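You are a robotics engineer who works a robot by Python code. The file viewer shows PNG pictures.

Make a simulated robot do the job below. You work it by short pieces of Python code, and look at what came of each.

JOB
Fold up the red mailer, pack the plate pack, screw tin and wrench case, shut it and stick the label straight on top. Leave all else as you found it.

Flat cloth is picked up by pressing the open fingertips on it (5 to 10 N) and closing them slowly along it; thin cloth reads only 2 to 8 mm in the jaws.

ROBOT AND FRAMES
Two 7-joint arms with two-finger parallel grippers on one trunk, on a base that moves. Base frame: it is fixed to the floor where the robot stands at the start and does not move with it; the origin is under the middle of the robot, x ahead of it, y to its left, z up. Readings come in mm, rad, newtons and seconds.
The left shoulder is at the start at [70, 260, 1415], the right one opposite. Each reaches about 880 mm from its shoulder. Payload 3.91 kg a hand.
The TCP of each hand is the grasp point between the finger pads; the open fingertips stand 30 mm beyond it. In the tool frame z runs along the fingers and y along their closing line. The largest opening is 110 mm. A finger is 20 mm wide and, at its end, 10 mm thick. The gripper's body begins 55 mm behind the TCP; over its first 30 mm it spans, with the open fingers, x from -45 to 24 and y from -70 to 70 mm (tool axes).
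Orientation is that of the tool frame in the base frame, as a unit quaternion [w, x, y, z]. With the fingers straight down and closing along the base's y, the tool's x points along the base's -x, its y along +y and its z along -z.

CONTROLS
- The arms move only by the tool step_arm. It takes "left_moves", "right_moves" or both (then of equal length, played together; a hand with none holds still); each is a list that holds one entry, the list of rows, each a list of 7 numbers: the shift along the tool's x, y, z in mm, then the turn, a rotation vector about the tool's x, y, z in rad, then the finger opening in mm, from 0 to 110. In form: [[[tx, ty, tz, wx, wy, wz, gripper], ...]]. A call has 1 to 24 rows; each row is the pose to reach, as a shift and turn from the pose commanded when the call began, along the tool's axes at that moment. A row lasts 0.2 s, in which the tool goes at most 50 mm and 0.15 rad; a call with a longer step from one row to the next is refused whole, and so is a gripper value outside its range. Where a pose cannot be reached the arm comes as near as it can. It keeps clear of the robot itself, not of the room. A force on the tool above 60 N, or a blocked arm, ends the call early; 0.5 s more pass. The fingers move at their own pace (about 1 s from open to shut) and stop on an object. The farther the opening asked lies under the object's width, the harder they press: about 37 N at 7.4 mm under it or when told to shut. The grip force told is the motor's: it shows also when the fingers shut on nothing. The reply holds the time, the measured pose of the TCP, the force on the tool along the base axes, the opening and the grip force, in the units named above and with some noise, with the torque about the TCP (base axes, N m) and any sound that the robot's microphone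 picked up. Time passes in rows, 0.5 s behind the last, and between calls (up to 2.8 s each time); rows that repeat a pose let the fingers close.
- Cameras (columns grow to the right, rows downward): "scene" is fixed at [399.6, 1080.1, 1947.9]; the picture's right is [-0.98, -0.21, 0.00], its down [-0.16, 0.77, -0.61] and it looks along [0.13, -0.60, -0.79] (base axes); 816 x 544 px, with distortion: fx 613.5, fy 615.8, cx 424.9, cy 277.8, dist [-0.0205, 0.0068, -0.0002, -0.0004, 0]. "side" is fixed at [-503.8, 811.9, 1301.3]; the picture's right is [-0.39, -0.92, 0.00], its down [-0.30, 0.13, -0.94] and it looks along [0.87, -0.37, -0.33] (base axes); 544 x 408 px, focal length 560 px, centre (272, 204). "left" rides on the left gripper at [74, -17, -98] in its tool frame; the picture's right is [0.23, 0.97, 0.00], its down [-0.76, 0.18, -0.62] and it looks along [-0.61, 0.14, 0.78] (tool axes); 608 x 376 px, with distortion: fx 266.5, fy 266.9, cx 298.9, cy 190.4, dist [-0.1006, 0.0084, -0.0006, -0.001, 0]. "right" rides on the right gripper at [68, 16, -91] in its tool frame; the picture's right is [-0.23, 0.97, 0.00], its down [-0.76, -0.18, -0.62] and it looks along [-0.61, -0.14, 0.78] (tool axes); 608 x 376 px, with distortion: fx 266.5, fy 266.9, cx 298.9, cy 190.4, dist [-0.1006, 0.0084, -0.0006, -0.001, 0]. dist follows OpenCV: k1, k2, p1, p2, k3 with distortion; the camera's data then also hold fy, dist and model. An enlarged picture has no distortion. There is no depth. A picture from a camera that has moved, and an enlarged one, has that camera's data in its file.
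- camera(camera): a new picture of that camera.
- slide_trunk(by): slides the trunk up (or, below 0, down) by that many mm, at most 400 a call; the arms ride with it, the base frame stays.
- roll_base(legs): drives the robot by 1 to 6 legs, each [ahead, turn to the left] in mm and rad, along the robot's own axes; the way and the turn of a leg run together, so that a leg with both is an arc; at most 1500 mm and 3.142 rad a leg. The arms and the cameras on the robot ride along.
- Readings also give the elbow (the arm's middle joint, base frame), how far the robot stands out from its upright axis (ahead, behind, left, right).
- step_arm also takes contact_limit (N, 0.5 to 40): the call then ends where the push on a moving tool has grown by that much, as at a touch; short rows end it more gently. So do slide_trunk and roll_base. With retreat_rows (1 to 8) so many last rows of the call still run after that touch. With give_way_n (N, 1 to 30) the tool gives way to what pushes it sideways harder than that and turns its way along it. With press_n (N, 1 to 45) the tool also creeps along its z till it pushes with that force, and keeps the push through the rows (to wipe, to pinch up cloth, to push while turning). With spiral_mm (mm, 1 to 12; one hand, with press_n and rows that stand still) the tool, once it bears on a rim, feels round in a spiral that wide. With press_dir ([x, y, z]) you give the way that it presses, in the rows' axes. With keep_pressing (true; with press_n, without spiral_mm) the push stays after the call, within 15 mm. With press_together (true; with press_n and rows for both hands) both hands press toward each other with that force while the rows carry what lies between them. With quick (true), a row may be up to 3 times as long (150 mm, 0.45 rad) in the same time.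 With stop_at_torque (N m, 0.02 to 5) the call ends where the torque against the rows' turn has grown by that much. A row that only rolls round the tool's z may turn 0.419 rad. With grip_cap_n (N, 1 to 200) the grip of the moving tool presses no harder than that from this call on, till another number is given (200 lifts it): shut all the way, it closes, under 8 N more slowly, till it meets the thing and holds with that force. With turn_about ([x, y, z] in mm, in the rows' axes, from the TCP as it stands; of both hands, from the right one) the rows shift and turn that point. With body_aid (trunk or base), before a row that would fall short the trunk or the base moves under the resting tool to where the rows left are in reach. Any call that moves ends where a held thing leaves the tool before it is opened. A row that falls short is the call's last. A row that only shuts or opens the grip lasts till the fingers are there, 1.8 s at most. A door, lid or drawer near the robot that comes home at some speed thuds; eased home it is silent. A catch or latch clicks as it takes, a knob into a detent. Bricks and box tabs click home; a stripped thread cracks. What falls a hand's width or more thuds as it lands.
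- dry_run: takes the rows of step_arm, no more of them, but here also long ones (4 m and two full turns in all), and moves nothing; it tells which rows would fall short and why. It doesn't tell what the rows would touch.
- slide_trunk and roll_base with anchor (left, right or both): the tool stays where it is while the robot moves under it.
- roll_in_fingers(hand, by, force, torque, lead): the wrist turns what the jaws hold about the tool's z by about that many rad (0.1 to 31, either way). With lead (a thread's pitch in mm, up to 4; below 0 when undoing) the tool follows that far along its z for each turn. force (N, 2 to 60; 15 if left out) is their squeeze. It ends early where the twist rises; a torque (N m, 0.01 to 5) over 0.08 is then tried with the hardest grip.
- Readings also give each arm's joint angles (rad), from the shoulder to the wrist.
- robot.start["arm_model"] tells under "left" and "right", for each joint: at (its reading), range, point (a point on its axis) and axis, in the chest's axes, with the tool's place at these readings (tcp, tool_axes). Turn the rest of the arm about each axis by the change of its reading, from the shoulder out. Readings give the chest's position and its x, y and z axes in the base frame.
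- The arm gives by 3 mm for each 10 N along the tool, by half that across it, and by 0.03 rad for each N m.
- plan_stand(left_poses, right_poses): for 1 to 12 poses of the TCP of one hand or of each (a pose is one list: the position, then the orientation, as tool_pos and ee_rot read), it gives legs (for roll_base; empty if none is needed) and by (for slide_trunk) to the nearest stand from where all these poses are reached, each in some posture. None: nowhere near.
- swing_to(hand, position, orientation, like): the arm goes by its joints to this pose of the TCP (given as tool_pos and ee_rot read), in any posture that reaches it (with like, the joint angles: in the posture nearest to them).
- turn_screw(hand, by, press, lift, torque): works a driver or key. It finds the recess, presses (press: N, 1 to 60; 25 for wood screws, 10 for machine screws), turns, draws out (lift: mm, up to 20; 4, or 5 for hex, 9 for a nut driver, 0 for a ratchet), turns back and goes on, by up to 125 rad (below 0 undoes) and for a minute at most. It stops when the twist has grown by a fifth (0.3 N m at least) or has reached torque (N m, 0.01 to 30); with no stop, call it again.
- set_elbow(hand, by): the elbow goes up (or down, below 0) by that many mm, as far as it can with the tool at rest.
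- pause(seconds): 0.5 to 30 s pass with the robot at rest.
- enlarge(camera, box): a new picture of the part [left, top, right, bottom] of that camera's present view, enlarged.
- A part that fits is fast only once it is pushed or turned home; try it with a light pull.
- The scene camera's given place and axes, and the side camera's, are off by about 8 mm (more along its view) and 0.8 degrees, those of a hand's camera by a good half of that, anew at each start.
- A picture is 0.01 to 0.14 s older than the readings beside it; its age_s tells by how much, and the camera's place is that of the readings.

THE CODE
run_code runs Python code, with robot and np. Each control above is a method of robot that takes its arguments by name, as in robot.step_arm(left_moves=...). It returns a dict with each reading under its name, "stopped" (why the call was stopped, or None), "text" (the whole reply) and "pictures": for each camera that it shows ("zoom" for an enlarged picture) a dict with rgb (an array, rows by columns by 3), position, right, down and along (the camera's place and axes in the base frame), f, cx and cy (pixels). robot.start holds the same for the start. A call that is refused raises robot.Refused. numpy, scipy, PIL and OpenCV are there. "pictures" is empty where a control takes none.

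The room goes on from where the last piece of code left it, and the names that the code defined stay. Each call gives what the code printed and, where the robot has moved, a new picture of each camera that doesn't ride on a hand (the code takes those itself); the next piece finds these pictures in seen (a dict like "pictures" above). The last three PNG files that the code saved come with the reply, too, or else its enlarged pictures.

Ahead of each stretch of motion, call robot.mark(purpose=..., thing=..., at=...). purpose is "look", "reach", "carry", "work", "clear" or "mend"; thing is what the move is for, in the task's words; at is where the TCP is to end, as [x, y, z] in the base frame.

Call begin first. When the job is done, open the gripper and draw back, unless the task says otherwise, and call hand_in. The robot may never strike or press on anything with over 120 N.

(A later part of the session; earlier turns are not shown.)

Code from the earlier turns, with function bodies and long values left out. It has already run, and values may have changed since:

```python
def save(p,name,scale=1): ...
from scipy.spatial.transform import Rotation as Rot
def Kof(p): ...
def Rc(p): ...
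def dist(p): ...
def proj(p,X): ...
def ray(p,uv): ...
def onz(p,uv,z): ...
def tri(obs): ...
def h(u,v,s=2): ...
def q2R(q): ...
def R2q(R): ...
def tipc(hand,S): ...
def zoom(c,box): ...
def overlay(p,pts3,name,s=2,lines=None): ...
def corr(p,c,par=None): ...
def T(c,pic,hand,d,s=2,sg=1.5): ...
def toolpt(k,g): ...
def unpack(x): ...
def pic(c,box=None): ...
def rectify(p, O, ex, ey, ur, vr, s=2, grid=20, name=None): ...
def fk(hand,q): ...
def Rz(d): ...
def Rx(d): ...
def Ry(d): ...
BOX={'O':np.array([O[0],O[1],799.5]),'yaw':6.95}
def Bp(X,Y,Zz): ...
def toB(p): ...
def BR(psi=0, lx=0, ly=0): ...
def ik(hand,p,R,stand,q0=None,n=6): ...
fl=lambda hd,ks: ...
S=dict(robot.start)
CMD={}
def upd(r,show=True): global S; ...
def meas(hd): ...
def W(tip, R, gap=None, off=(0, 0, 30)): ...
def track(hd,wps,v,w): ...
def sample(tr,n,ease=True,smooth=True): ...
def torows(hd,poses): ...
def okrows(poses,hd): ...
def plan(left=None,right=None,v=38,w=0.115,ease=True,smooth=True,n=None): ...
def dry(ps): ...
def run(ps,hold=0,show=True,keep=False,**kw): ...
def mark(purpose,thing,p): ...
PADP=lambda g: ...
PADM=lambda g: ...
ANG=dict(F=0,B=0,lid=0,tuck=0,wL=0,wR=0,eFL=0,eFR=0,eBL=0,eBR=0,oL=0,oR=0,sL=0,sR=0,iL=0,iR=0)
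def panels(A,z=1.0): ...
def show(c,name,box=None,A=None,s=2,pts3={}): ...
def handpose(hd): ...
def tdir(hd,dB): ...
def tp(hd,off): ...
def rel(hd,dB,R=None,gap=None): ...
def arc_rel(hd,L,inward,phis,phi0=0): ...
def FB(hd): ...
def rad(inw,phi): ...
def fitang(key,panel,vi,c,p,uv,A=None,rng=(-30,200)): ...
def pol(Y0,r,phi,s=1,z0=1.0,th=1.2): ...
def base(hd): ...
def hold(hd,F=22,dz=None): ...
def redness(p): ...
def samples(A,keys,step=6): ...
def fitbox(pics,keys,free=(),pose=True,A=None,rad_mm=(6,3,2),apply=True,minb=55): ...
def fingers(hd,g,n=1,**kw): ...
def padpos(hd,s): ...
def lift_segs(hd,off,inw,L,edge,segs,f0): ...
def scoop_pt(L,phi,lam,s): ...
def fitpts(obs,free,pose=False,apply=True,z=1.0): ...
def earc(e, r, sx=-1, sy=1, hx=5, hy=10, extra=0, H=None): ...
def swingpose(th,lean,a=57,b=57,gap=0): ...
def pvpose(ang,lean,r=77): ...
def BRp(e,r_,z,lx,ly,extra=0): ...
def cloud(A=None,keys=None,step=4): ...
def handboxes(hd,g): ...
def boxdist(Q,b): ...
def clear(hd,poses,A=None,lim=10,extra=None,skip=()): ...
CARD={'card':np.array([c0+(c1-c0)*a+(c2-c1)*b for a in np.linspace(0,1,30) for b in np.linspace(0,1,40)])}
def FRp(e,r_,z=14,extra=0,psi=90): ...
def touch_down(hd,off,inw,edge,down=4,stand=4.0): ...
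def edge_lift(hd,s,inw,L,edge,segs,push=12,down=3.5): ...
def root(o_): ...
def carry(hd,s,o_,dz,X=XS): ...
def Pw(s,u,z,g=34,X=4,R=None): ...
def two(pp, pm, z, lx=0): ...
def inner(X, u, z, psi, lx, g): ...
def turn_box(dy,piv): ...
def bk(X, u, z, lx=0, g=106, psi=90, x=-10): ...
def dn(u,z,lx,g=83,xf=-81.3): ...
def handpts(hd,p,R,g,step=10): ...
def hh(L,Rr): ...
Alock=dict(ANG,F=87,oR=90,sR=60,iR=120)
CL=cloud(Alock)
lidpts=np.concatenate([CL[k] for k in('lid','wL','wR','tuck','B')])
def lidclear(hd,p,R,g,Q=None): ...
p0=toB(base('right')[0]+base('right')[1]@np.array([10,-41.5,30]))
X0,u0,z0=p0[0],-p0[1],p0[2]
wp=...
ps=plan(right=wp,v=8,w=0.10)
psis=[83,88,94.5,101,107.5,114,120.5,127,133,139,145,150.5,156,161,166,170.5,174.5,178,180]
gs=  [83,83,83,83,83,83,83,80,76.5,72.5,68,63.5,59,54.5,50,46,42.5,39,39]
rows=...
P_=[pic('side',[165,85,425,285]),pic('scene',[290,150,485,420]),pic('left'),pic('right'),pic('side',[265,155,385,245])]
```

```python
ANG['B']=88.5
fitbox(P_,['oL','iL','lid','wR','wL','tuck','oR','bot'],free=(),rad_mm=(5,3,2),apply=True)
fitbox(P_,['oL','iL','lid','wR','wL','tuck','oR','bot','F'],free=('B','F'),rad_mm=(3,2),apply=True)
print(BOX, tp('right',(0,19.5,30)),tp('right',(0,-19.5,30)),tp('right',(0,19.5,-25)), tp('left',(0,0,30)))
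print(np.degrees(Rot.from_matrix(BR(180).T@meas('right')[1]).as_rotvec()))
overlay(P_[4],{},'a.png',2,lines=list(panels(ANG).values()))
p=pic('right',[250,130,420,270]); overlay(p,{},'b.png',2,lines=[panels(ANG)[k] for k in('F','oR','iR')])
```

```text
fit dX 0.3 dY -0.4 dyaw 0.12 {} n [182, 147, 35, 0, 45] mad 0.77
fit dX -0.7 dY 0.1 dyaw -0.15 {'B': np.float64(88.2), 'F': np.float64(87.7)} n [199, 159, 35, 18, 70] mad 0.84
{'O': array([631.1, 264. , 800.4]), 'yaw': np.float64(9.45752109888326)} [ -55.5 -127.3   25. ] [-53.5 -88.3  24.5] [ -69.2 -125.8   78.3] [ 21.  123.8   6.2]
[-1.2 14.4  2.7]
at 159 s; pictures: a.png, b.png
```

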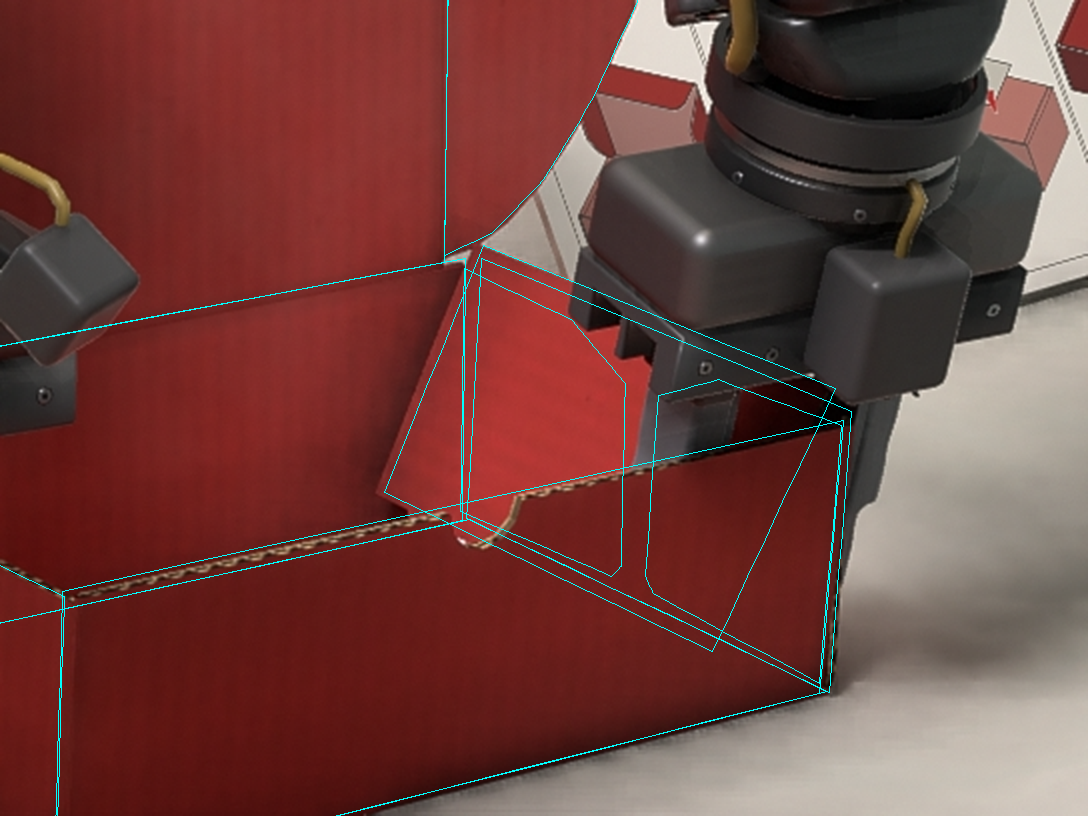

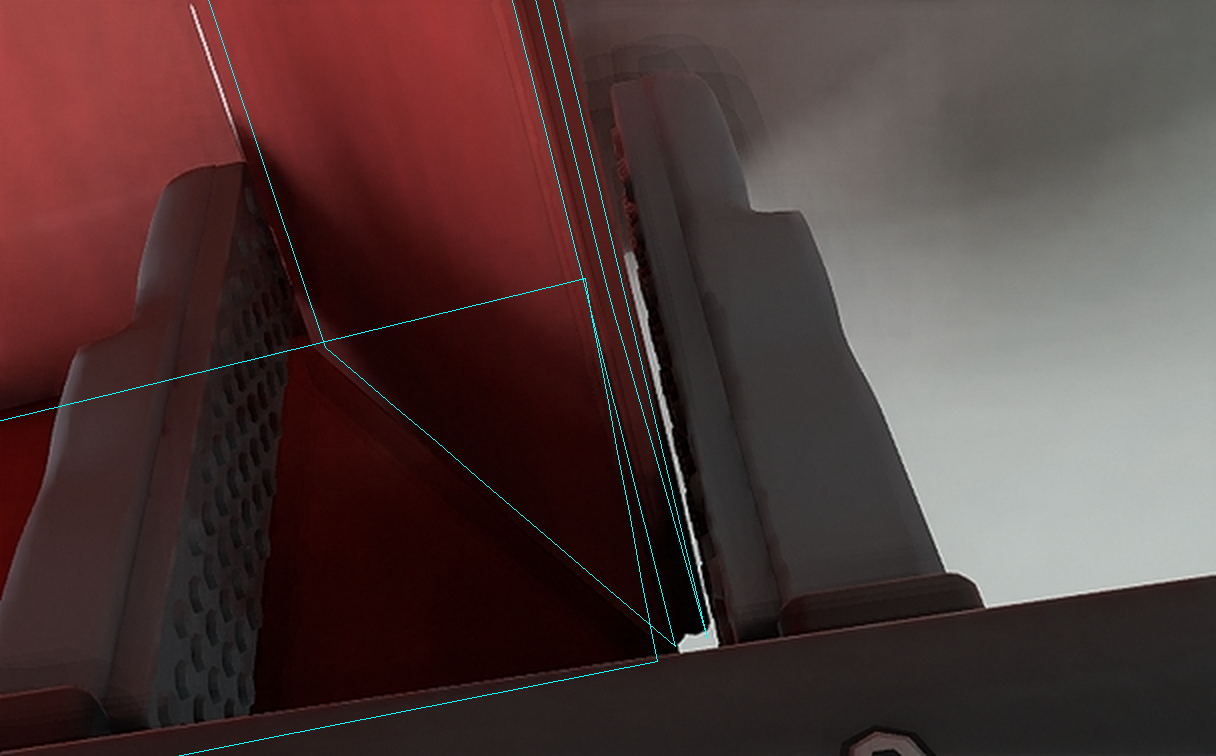

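```python
def outer(X,u,z,lx,g,psi=180): return W((X,-u,z),BR(psi,lx),g,(0,g/2,30))
gs=[36,32.5,29,25.5,22,18.5,15,12,9,6,6]
n=len(gs); rows=[]
for i,g in enumerate(gs):
    f=min(1,(i+1)/9)
    w_=outer(-55.5,127-2.6*min(1,f*2),25-12*f,-14+6*f,max(g,7),177.3+2.7*min(1,f*2)); rows.append((w_[0],w_[1],g))
print(okrows(rows,'right'))
mark('work','red mailer',rows[-1][0])
r=run({'right':rows},keep=True,hold=1,contact_limit=25)
P_=[pic('side',[165,85,425,285]),pic('scene',[290,150,485,420]),pic('left'),pic('right'),pic('side',[265,155,385,245])]
fitbox(P_,['oL','iL','lid','wR','wL','tuck','oR','bot'],free=(),rad_mm=(8,5,3,2),apply=True)
print(BOX, tp('right',(0,0,30)), tp('left',(0,0,30)))
save(P_[4],'a.png',2); save(P_[3],'b.png',2)
```

```text
True
t 161.8 stopped: None
  left B tcp [ 19.  124.2  36.1] tip [ 19.6 124.2   6.1] F [1.3 1.8 6.7] gap 2.0 37.2 q [1.15, 0.27, -1.58, 1.09, -1.25, -0.31, 2.29]
  right B tcp [ -58.5 -120.8   47.2] tip [ -53.9 -120.9   17.6] F [ 0.3 -0.8 12.4] gap 8.9 20.7 q [1.42, 0.08, -2.2, 1.55, -0.91, -0.29, -0.12]
  >> right joints allow a turn about the tool's z of: [3.491, -2.967] | stops so far: 2, the hardest at 85 N
fit dX 0.5 dY 1.5 dyaw 0.20 {} n [192, 158, 36, 0, 56] mad 0.87
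{'O': array([631.4, 265.6, 800.4]), 'yaw': np.float64(9.658364797395603)} [ -54.8 -122.2   17.6] [ 19.5 122.6   6.1]
at 162 s; pictures: scene, side, a.png, b.png
```

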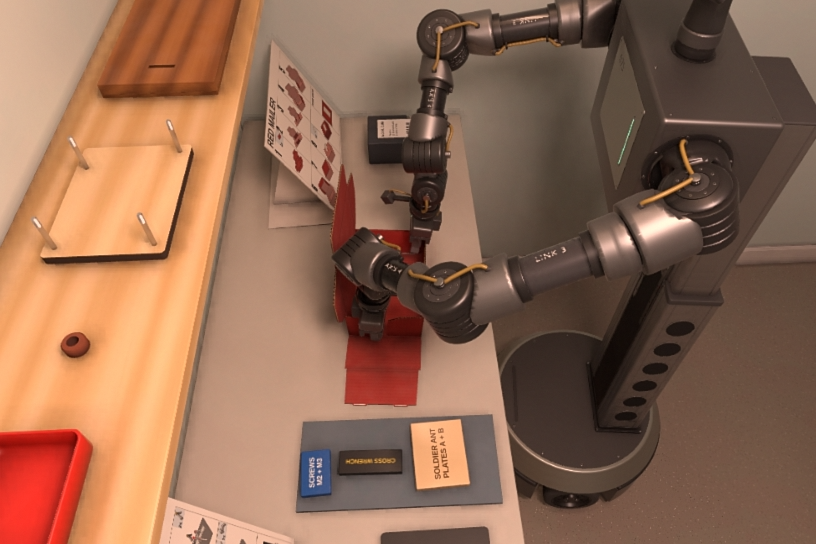

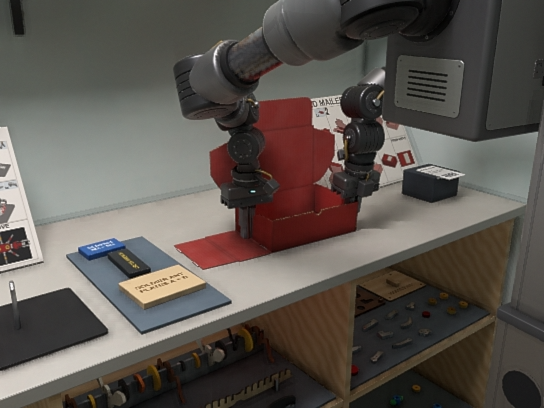

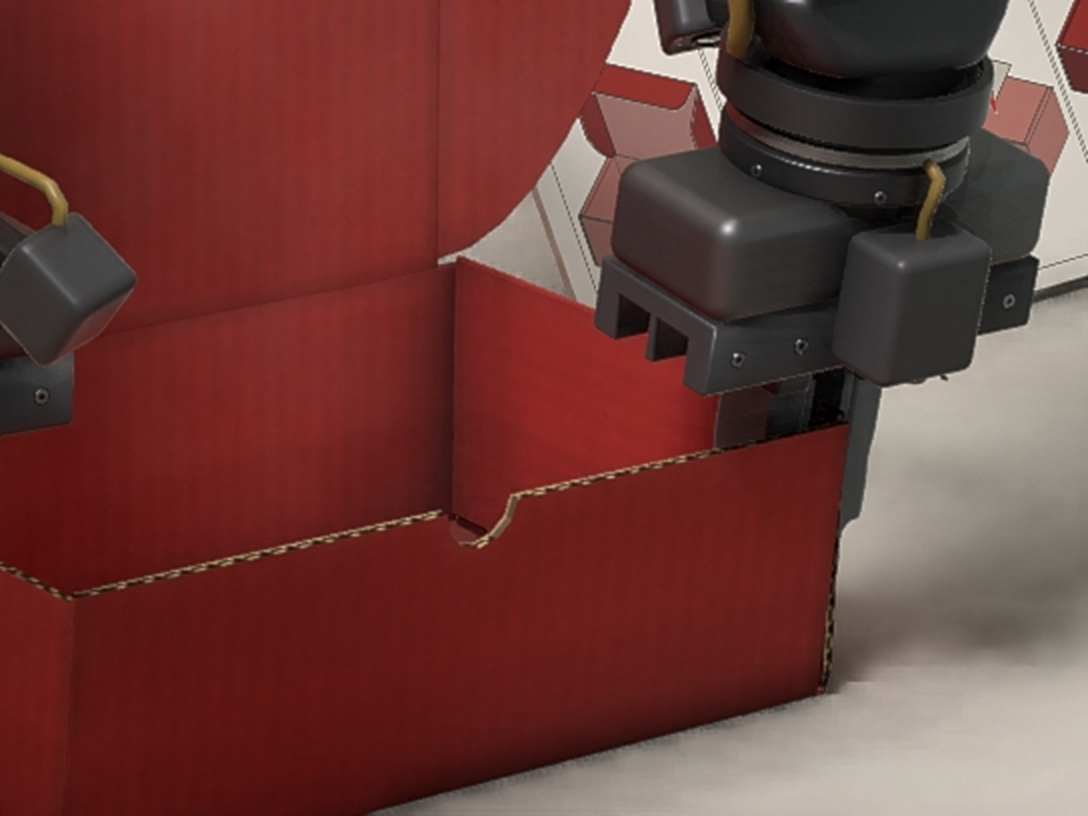

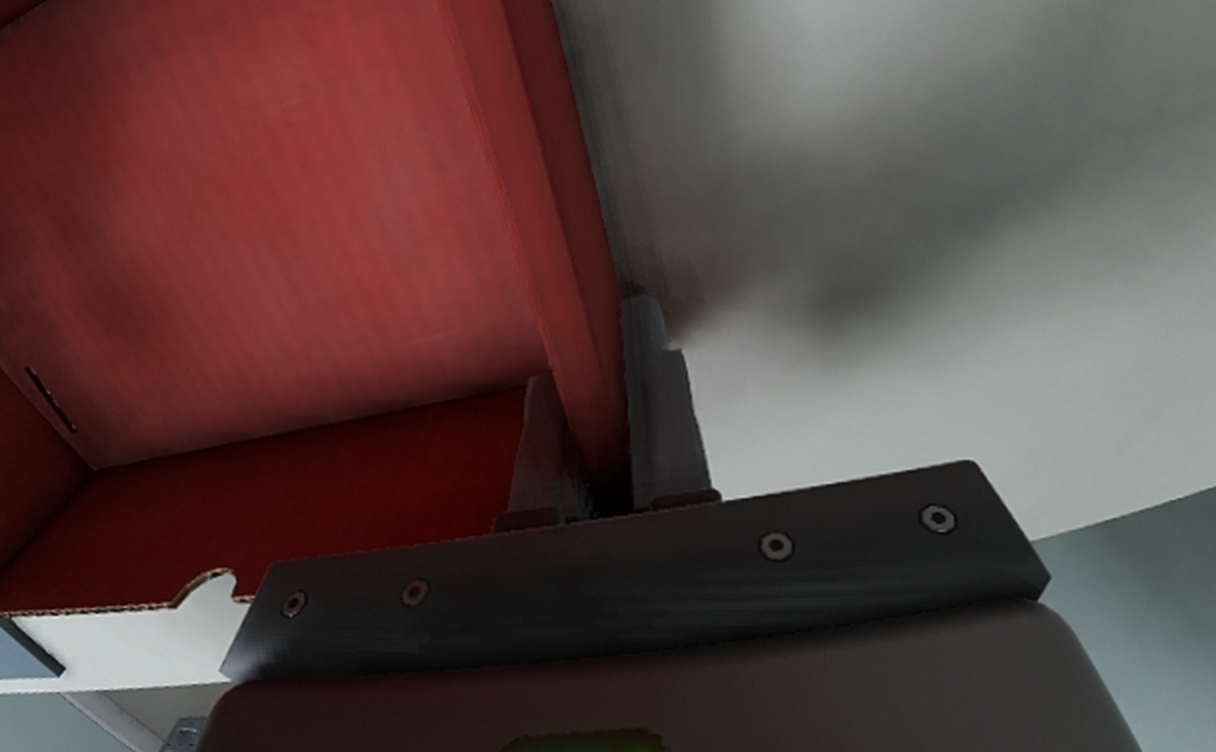

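```python
print(r['text'])
u,v=proj(P_[0],Bp(76,-117,45))[0]
pa=pic('side',[298,168,346,204]); save(pa,'a.png',2)
pb=pic('left',[0,0,200,124]); save(pb,'b.png',2)
sc=pic('scene'); u,v=proj(sc,Bp(0,-117,40))[0]
pc=pic('scene',[int(u-54),int(v-36),int(u+54),int(v+36)]); save(pc,'c.png',1.5)
```

```text
t: 161.8
left_tool_pos: [629.5, 389.7, 836.5]
left_ee_rot: [0.009, -0.05, 0.999, 0.0]
left_force: [1.0, 2.0, 6.7]
left_mean force: [1.58, 1.65, 6.01]
left_ft_torque: [0.1, -0.34, 0.06]
left_finger_gap: 2.0
left_grasp_force: 37.2
left_joint angles: [1.147, 0.271, -1.581, 1.086, -1.246, -0.311, 2.286]
left_elbow: [453.0, 531.1, 1176.4]
right_tool_pos: [593.3, 135.3, 847.6]
right_ee_rot: [-0.004, 0.993, 0.085, 0.077]
right_force: [0.4, -0.7, 12.4]
right_mean force: [-1.0, -1.15, 11.47]
right_ft_torque: [0.25, 0.1, 0.27]
right_finger_gap: 8.9
right_grasp_force: 20.7
right_joint angles: [1.415, 0.08, -2.201, 1.552, -0.911, -0.293, -0.12]
right_elbow: [573.1, -54.5, 1254.4]
right joints allow a turn about the tool's z of: [3.491, -2.967]
trunk travel left (down, up): [-838.0, 102.0]
robot x, y, heading: [98.1, 145.0, 0.153]
stands out: [635.0, 284.0, 402.0, 338.0]
chest position: [95.9, 141.3, 1330.6]
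chest axes: [[0.9889, 0.1483, 0.0013], [-0.1483, 0.9889, 0.0], [-0.0012, -0.0002, 1.0]]
stops so far: 2, the hardest at 85 N
at 162 s; pictures: a.png, b.png, c.png
```

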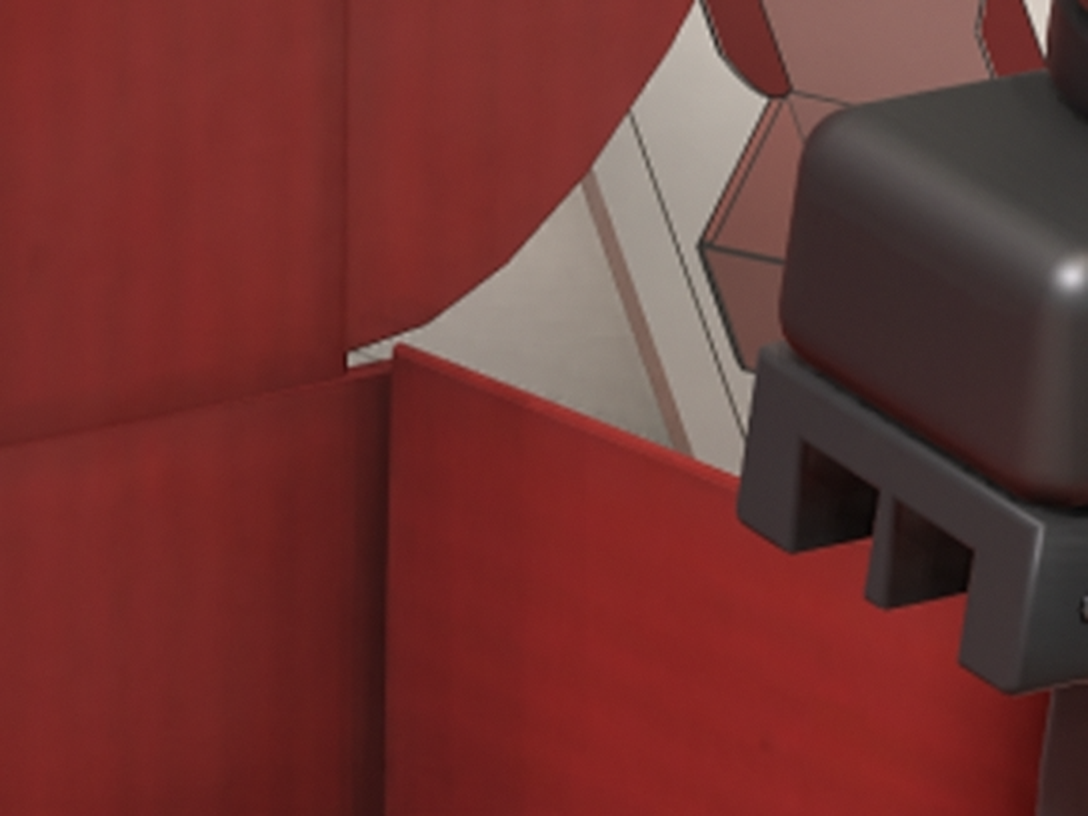

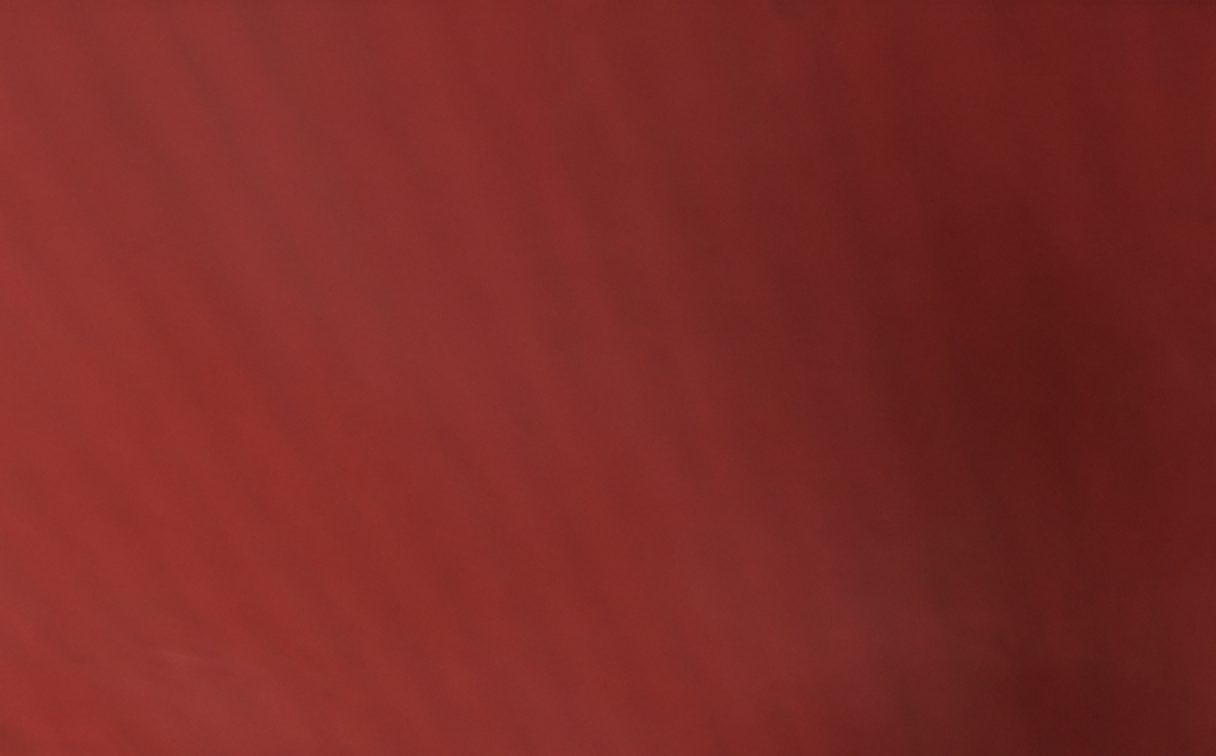

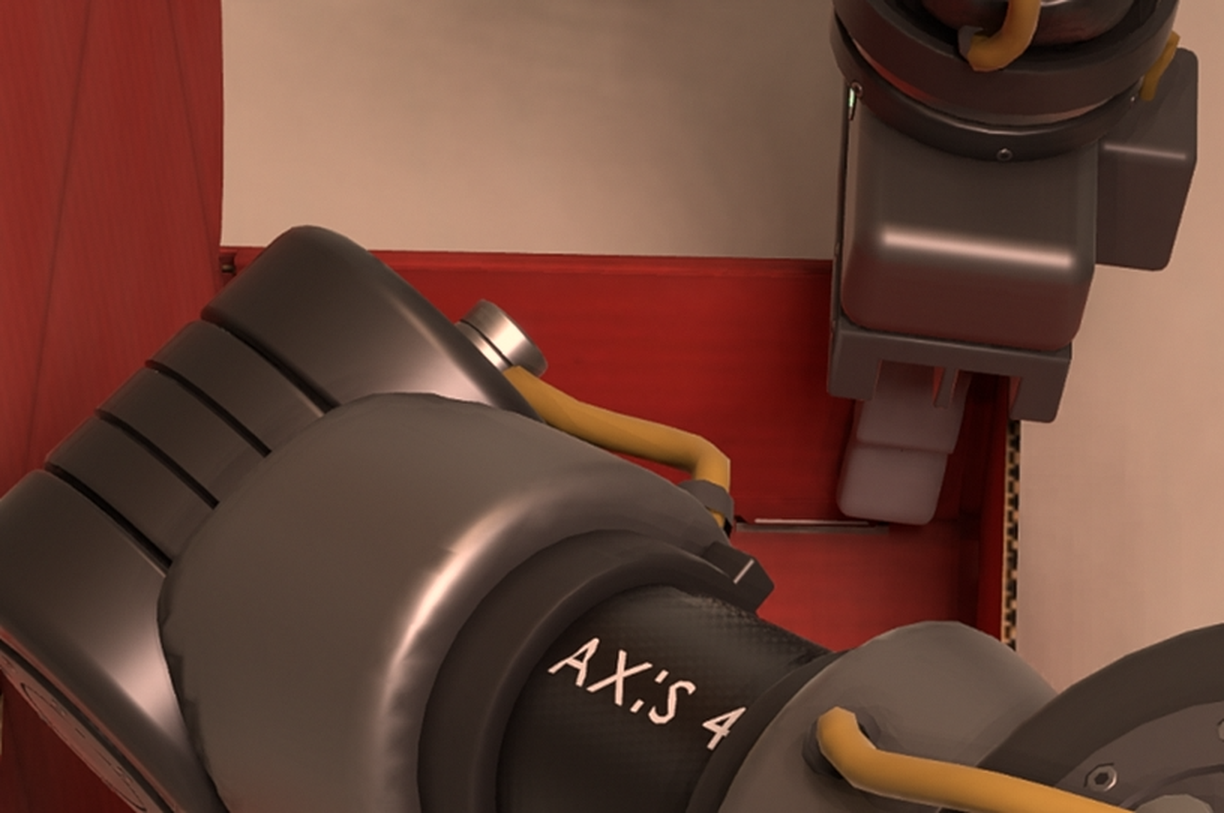

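```python
ANG.update(F=86,oR=90,sR=55,iR=125,B=88.3)
CL=cloud(ANG); lidpts=np.concatenate([CL[k] for k in('lid','wL','wR','tuck','B')])
Rr=(*meas('right'),9); res=[]
for psi in(20,0,-20,-45,-70,-90):
    for lx in(0,-6,-12,-18,-24):
        for ly in(15,25,35,45):
            for X in(15,25,35,45,55):
                L=W((X,-118,83),BR(psi,lx,ly),0); dl=lidclear('left',*L)
                if dl<5: continue
                d=hh(L,Rr); res.append((float(round(min(d[0],dl*1.5),0)),psi,lx,ly,X,round(d[0]),d[1],round(dl)))
for ly in(15,25,35,45): print('  ',sorted([r_ for r_ in res if r_[3]==ly],reverse=True)[:4])
```

```text
[(-8.0, -90, 0, 15, 15, -8, 'cam', 13), (-9.0, -90, -6, 15, 25, -9, 'cam', 11), (-10.0, -45, 0, 15, 15, -10, 'cam', 12), (-10.0, -45, -6, 15, 25, -10, 'cam', 11)]
   [(-1.0, -70, -6, 25, 25, -1, 'cam', 7), (-1.0, -70, -18, 25, 45, -1, 'cam', 6), (-2.0, -70, 0, 25, 15, -2, 'wrist', 8), (-3.0, -70, -12, 25, 35, -3, 'wrist', 6)]
   [(5.0, -90, -12, 35, 35, 5, 'wrist', 5), (4.0, -90, -24, 35, 45, 4, 'wrist', 10), (3.0, -45, 0, 35, 15, 3, 'wrist', 11), (3.0, -70, 0, 35, 15, 3, 'wrist', 8)]
   [(14.0, 0, -6, 45, 25, 14, 'wrist', 17), (14.0, 0, -6, 45, 15, 14, 'wrist', 27), (14.0, 0, -12, 45, 35, 14, 'body', 13), (14.0, 0, -12, 45, 25, 14, 'wrist', 23)]
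at 162 s; pictures: none, as the robot has not moved
```

```python
for g in(50,80,110):
    res=[]
    for psi in(15,0,-15,-30,-45):
        for lx in(0,-6,-12):
            for ly in(10,18,26,34):
                for X in(5,15,25,35,45):
                    L=W((X,-118,83),BR(psi,lx,ly),g,(0,-g/2-5,30)); dl=lidclear('left',*L)
                    if dl<5: continue
                    d=hh(L,Rr); res.append((float(round(min(d[0],dl*1.5),0)),psi,lx,ly,X,round(d[0]),d[1],round(dl)))
    print('gap',g)
    for ly in(10,18,26,34): print('  ',sorted([r_ for r_ in res if r_[3]==ly],reverse=True)[:3])
```

```text
gap 50
   [(-10.0, -45, -6, 10, 5, -10, 'cam', 10), (-11.0, -30, 0, 10, 5, -11, 'cam', 7), (-11.0, -30, -6, 10, 15, -11, 'cam', 11)]
   [(-3.0, -15, 0, 18, 15, -3, 'cam', 8), (-3.0, -15, 0, 18, 5, -3, 'cam', 18), (-3.0, -15, -6, 18, 25, -3, 'cam', 9)]
   [(9.0, -15, 0, 26, 15, 9, 'cam', 7), (9.0, -15, -6, 26, 25, 9, 'cam', 7), (6.0, -15, 0, 26, 5, 6, 'cam', 17)]
   [(18.0, 0, -6, 34, 25, 18, 'wrist', 17), (17.0, 0, 0, 34, 25, 17, 'wrist', 12), (17.0, 0, -6, 34, 15, 17, 'wrist', 27)]
gap 80
   [(-3.0, -15, -6, 10, 25, -3, 'cam', 5), (-3.0, -15, -12, 10, 35, -3, 'cam', 5), (-7.0, -15, 0, 10, 5, -7, 'cam', 14)]
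   [(3.0, -15, -6, 18, 15, 3, 'cam', 14), (3.0, -15, -12, 18, 25, 3, 'cam', 13), (2.0, 0, -6, 18, 35, 2, 'wrist', 10)]
   [(13.0, 0, -6, 26, 35, 13, 'cam', 8), (12.0, 0, 0, 26, 25, 12, 'cam', 12), (12.0, 0, -6, 26, 25, 12, 'cam', 18)]
   [(19.0, 0, -6, 34, 25, 19, 'cam', 16), (19.0, 0, -6, 34, 15, 19, 'cam', 26), (18.0, 0, 0, 34, 15, 18, 'cam', 22)]
gap 110
   [(-4.0, 0, 0, 10, 25, -4, 'cam', 13), (-4.0, 0, 0, 10, 15, -4, 'cam', 23), (-4.0, 0, 0, 10, 5, -4, 'cam', 33)]
   [(6.0, 0, -6, 18, 35, 6, 'cam', 9), (6.0, 0, -12, 18, 45, 6, 'cam', 7), (6.0, 0, -12, 18, 35, 6, 'cam', 17)]
   [(13.0, 0, -12, 26, 35, 13, 'cam', 13), (12.0, 0, 0, 26, 25, 12, 'cam', 12), (12.0, 0, -6, 26, 25, 12, 'cam', 17)]
   [(19.0, 0, -6, 34, 25, 19, 'cam', 15), (19.0, 0, -6, 34, 15, 19, 'cam', 25), (19.0, 0, -12, 34, 25, 19, 'cam', 19)]
at 162 s; pictures: none, as the robot has not moved
```

```python
pL=tp('left',(0,0,30)); RL=meas('left')[1]
Rp=BR(0,-6,42)
wp=[rel('left',(0,0,3),None,16),W((pL[0],pL[1],55),RL,16),W((20,112,98),BR(0,-1,6),16),W((22,0,122),BR(0,-4,30),0),W((25,-102,106),Rp,0),W((25,-119.5,90),Rp,0)]
ps=plan(left=wp,v=40,w=0.12); print(len(ps['left']),[round(p[2]) for p in ps['left']]); dry(ps)
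clear('left',ps['left'],A=ANG,lim=9,extra=CARD)
print([round(hh(p,Rr)[0]) for p in ps['left']])
print([np.round(toB(p[0]+p[1]@np.array([0,0,30]))).tolist() for p in ps['left']])
```

```text
9 [16, 16, 0, 0, 0, 0, 0, 0, 0]
dry(9 rows): every row is in reach
left near: fing-iR 4@8, fing-eBL 5@0
[139, 141, 142, 125, 97, 69, 41, 21, 5]
[[19.0, 122.0, 32.0], [20.0, 121.0, 70.0], [20.0, 107.0, 102.0], [21.0, 75.0, 113.0], [21.0, 30.0, 120.0], [22.0, -15.0, 122.0], [24.0, -61.0, 116.0], [25.0, -99.0, 107.0], [25.0, -120.0, 90.0]]
at 162 s; pictures: scene, side
```

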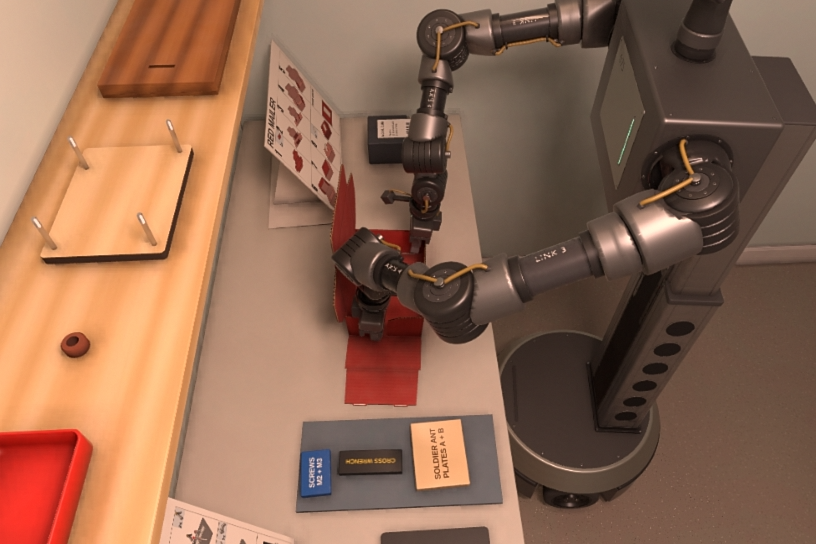

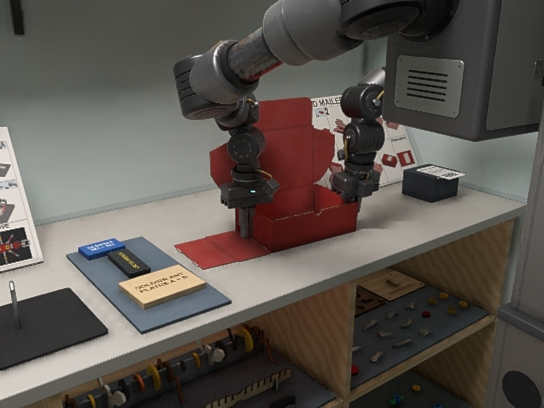

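```python
Rp=BR(0,-6,46)
print([ (round(hh(W((25,-119.5,z),Rp,0),Rr)[0]),hh(W((25,-119.5,z),Rp,0),Rr)[1]) for z in(92,84,78)])
mark('clear','red mailer',meas('left')[0])
fingers('left',16)
CMD.pop('left',None)
wp=[W((pL[0],pL[1],55),RL,16),W((20,116,100),BR(0,-1,4),16),W((22,10,124),BR(0,-4,30),0),W((25,-85,110),Rp,0),W((25,-110,98),Rp,0)]
ps=plan(left=wp,v=36,w=0.12); print(len(ps['left']),[round(p[2]) for p in ps['left']])
mark('reach','red mailer',ps['left'][-1][0])
r=run(ps,keep=True)
pa=pic('side',[235,105,385,265]); save(pa,'a.png',2); save(pic('left'),'b.png',2); save(pic('right'),'c.png',2)
```

```text
[(11, 'wrist'), (15, 'wrist'), (15, 'wrist')]
10 [16, 16, 16, 0, 0, 0, 0, 0, 0, 0]
t 166.5 stopped: None
  left B tcp [ 20.9 -88.8 115.4] tip [  22.8 -110.4   94.7] F [-0.7  0.4  0. ] gap 0.0 26.5 q [1.07, 0.24, -1.46, 1.24, -0.71, 0.04, 2.32]
  right B tcp [ -59.4 -122.    47.1] tip [ -54.8 -122.2   17.5] F [-1.2 -1.7 11.5] gap 8.9 21.0 q [1.42, 0.08, -2.2, 1.55, -0.91, -0.29, -0.12]
  >> left joints allow a turn about the tool's z of: [5.934, -1.571] | stops so far: 2, the hardest at 85 N
at 167 s; pictures: scene, side, a.png, b.png, c.png
```

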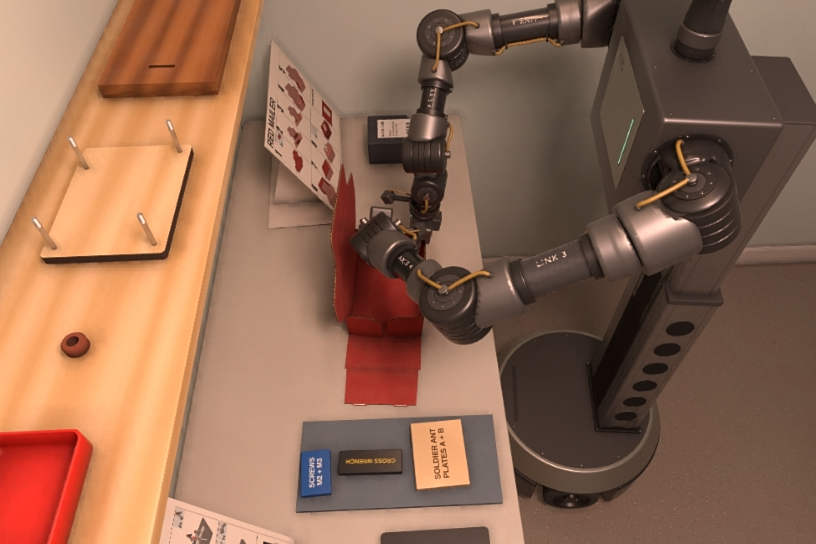

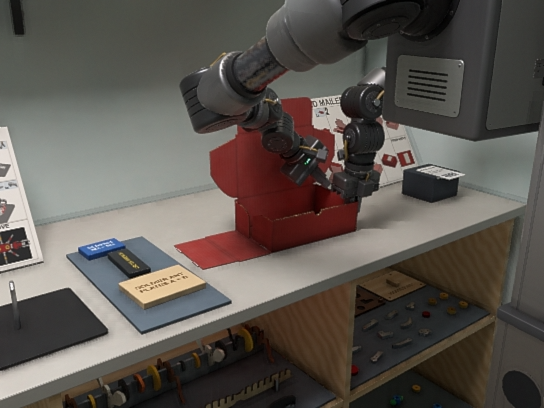

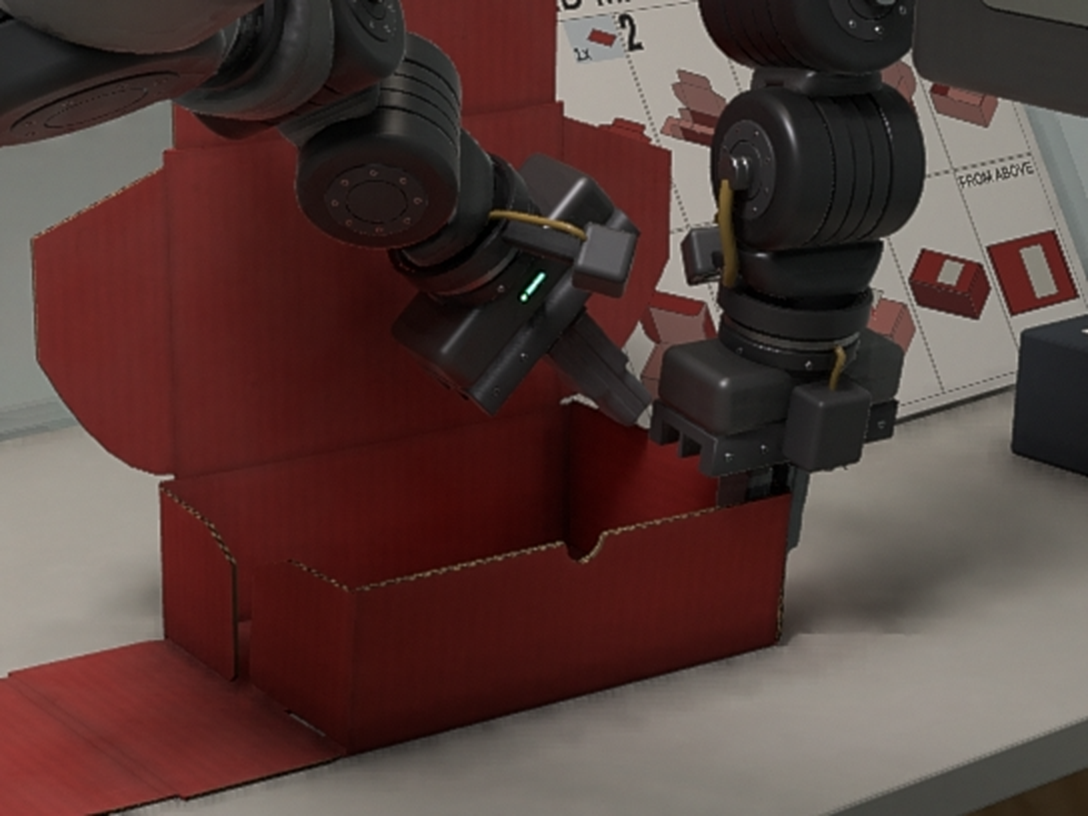

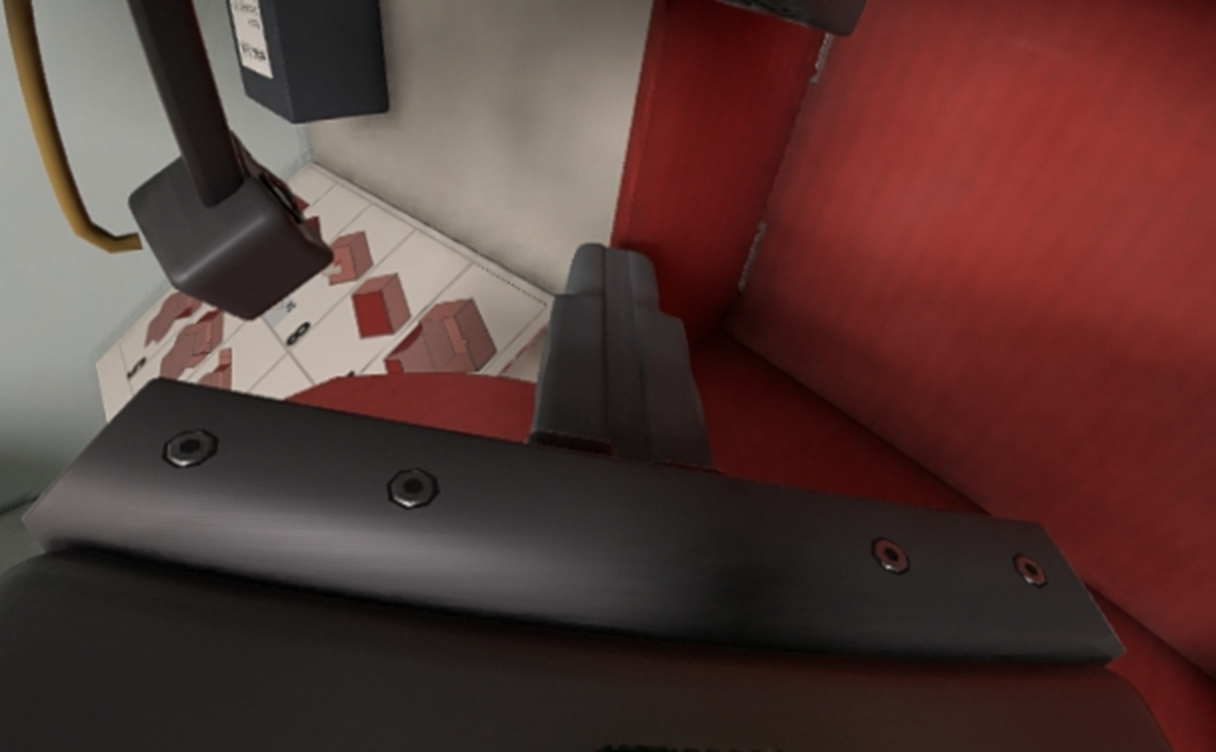

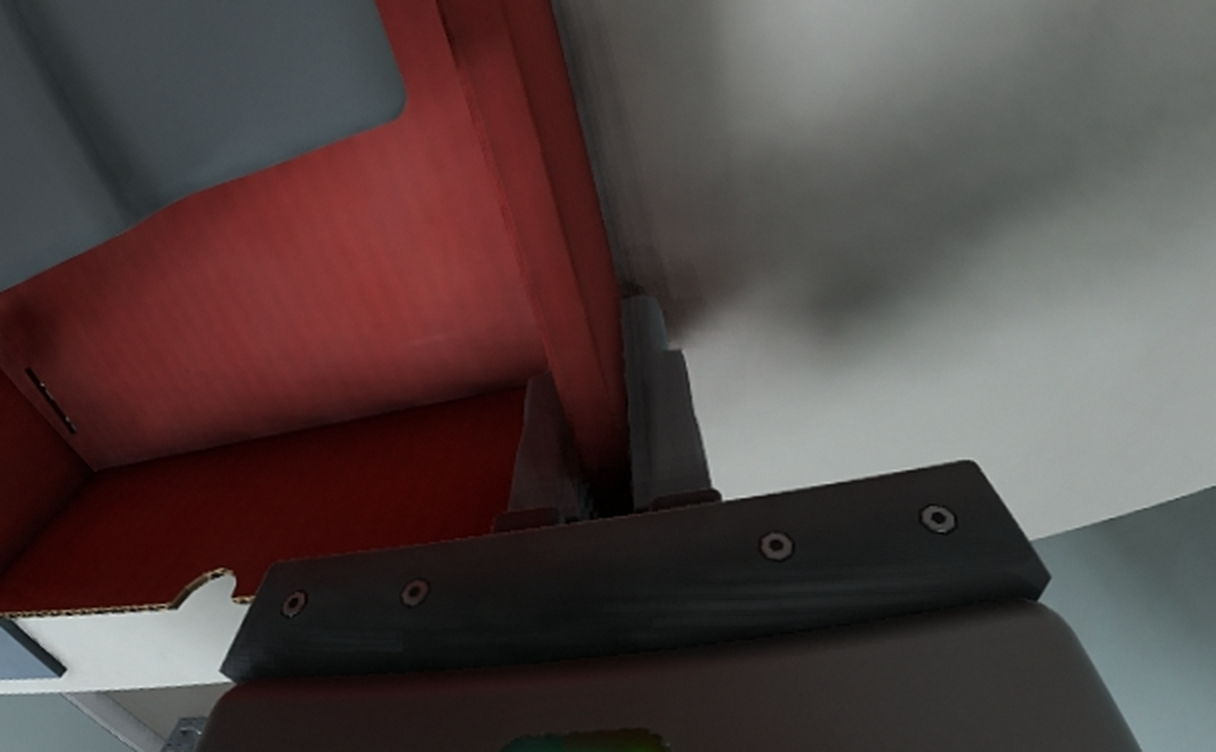

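```python
TABZ=[330,0,450,170]
pz=pic('left',[330,0,450,160]); save(pz,'c.png',1.5)
Rp=BR(0,-6,42)
ps=plan(left=[W((24,-118,93),BR(0,-6,44),0),W((24,-120,88),Rp,0)],v=8,ease=False)
mark('reach','red mailer',ps['left'][-1][0])
r=run(ps,keep=True,contact_limit=5)
save(pic('left',[240,60,400,160]),'a.png',2); save(pic('right',[100,0,360,160]),'b.png',2)
```

```text
t 167.6 stopped: None
  left B tcp [ 18.6 -99.2 108.2] tip [  20.7 -119.3   86. ] F [0.4 0.3 0.8] gap 0.0 27.5 q [1.09, 0.2, -1.48, 1.21, -0.75, -0.02, 2.34]
  right B tcp [ -59.3 -122.1   47.1] tip [ -54.7 -122.2   17.5] F [-1.4 -0.7 11.9] gap 8.9 20.8 q [1.42, 0.08, -2.2, 1.55, -0.91, -0.29, -0.12]
  >> left joints allow a turn about the tool's z of: [6.109, -1.571] | stops so far: 2, the hardest at 85 N
at 168 s; pictures: scene, side, c.png, a.png, b.png
```

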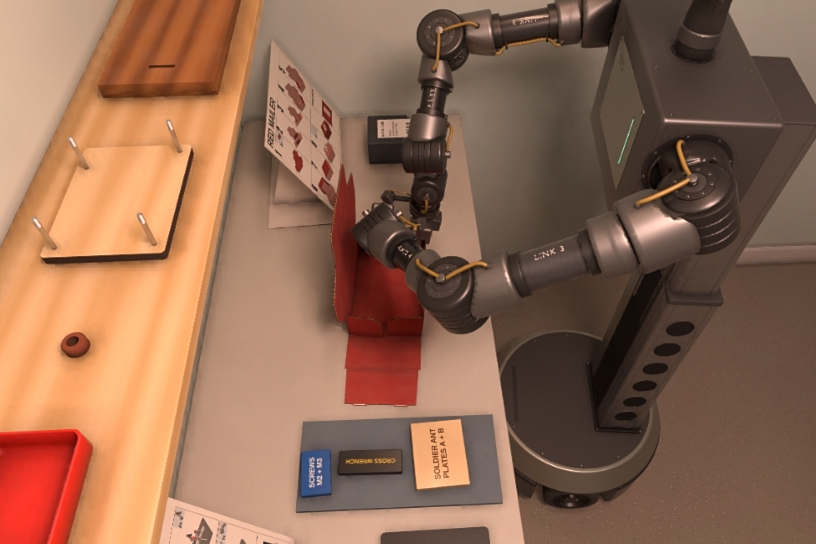

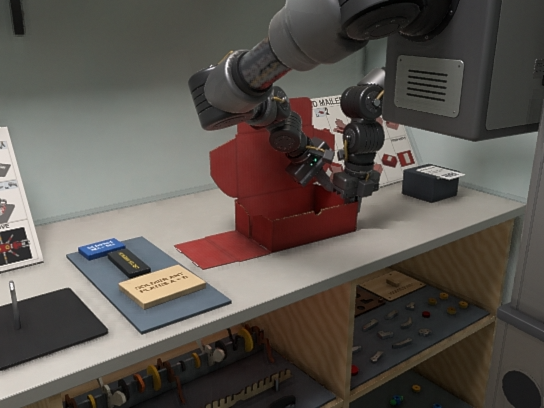

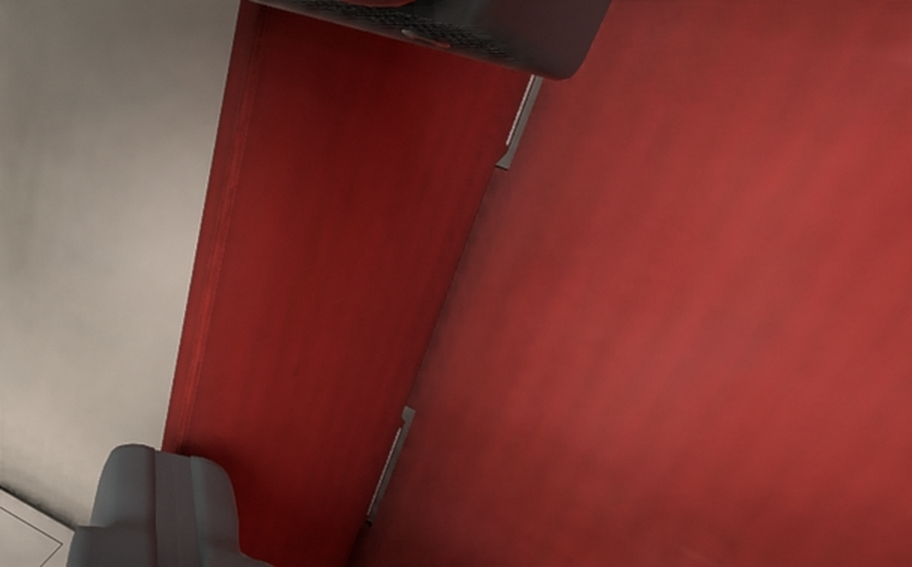

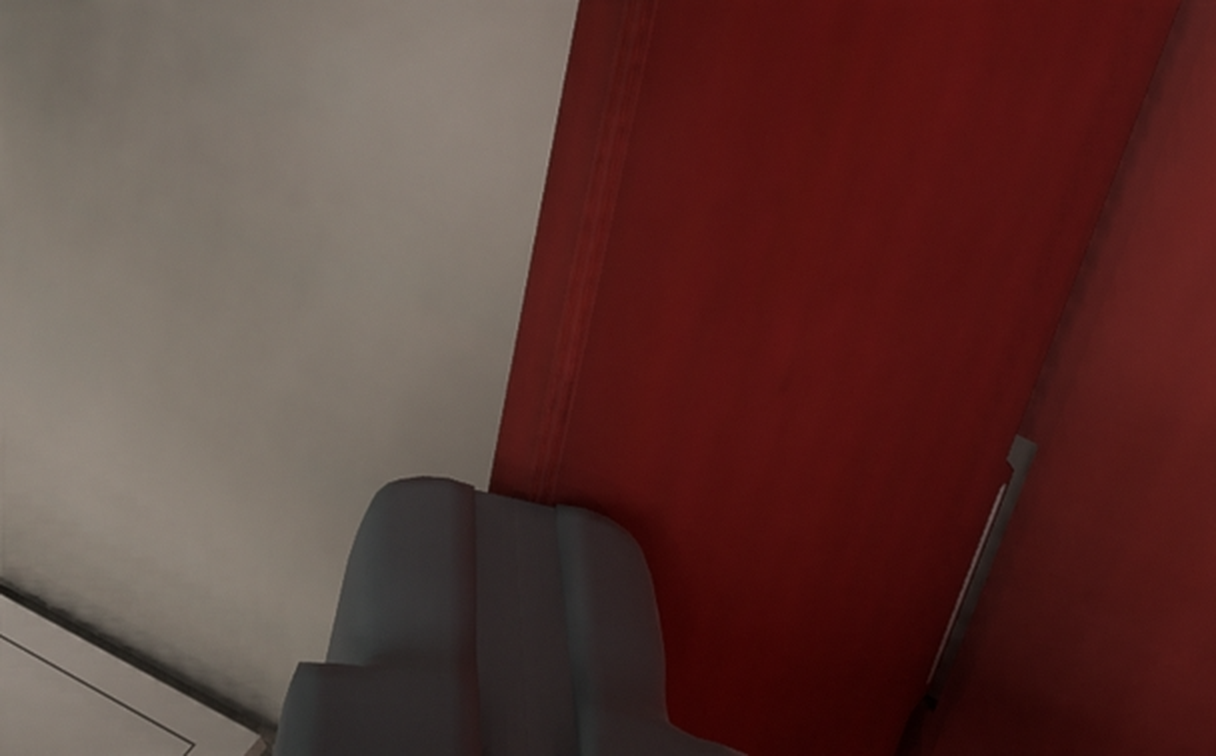

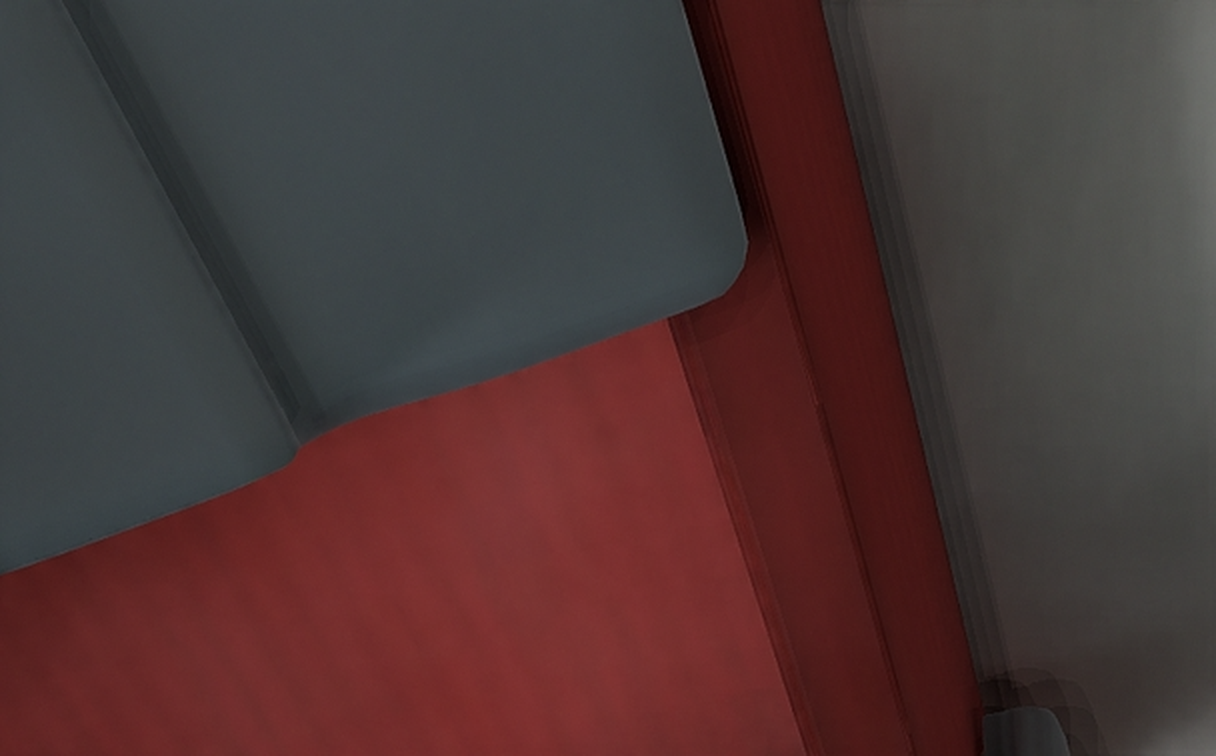

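```python
mark('work','red mailer',meas('right')[0])
r=fingers('right',6,grip_cap_n=8); print(S['right_finger_gap'],S['right_grasp_force'],FB('right'),[l for l in r['text'].split('\n') if 'sound' in l or 'click' in l or 'hear' in l])
ps=plan(left=[rel('left',(0,0,-3))],v=3,ease=False)
mark('work','red mailer',ps['left'][-1][0])
r=run(ps,hold=5,press_n=36,press_dir=tdir('left',(0,0.15,-1)),keep_pressing=True)
save(pic('left',[240,0,480,160]),'a.png',2); save(pic('side',[265,155,385,245]),'b.png',2)
```

```text
8.9 21.1 [-2.2 -0.3 11.4] []
t 169.5 stopped: None
  left B tcp [ 20.7 -96.2 102.5] tip [  22.8 -117.1   81.1] F [-3.3  5.9 35.7] gap 0.0 27.4 q [1.06, 0.2, -1.48, 1.17, -0.72, 0.02, 2.3]
  right B tcp [ -60.  -121.7   46.9] tip [ -55.4 -121.9   17.3] F [ 5.2 -1.5  5.3] gap 8.9 21.4 q [1.41, 0.08, -2.2, 1.54, -0.91, -0.29, -0.13]
  >> left joints allow a turn about the tool's z of: [5.934, -1.745] | stops so far: 2, the hardest at 85 N
at 170 s; pictures: scene, side, a.png, b.png
```

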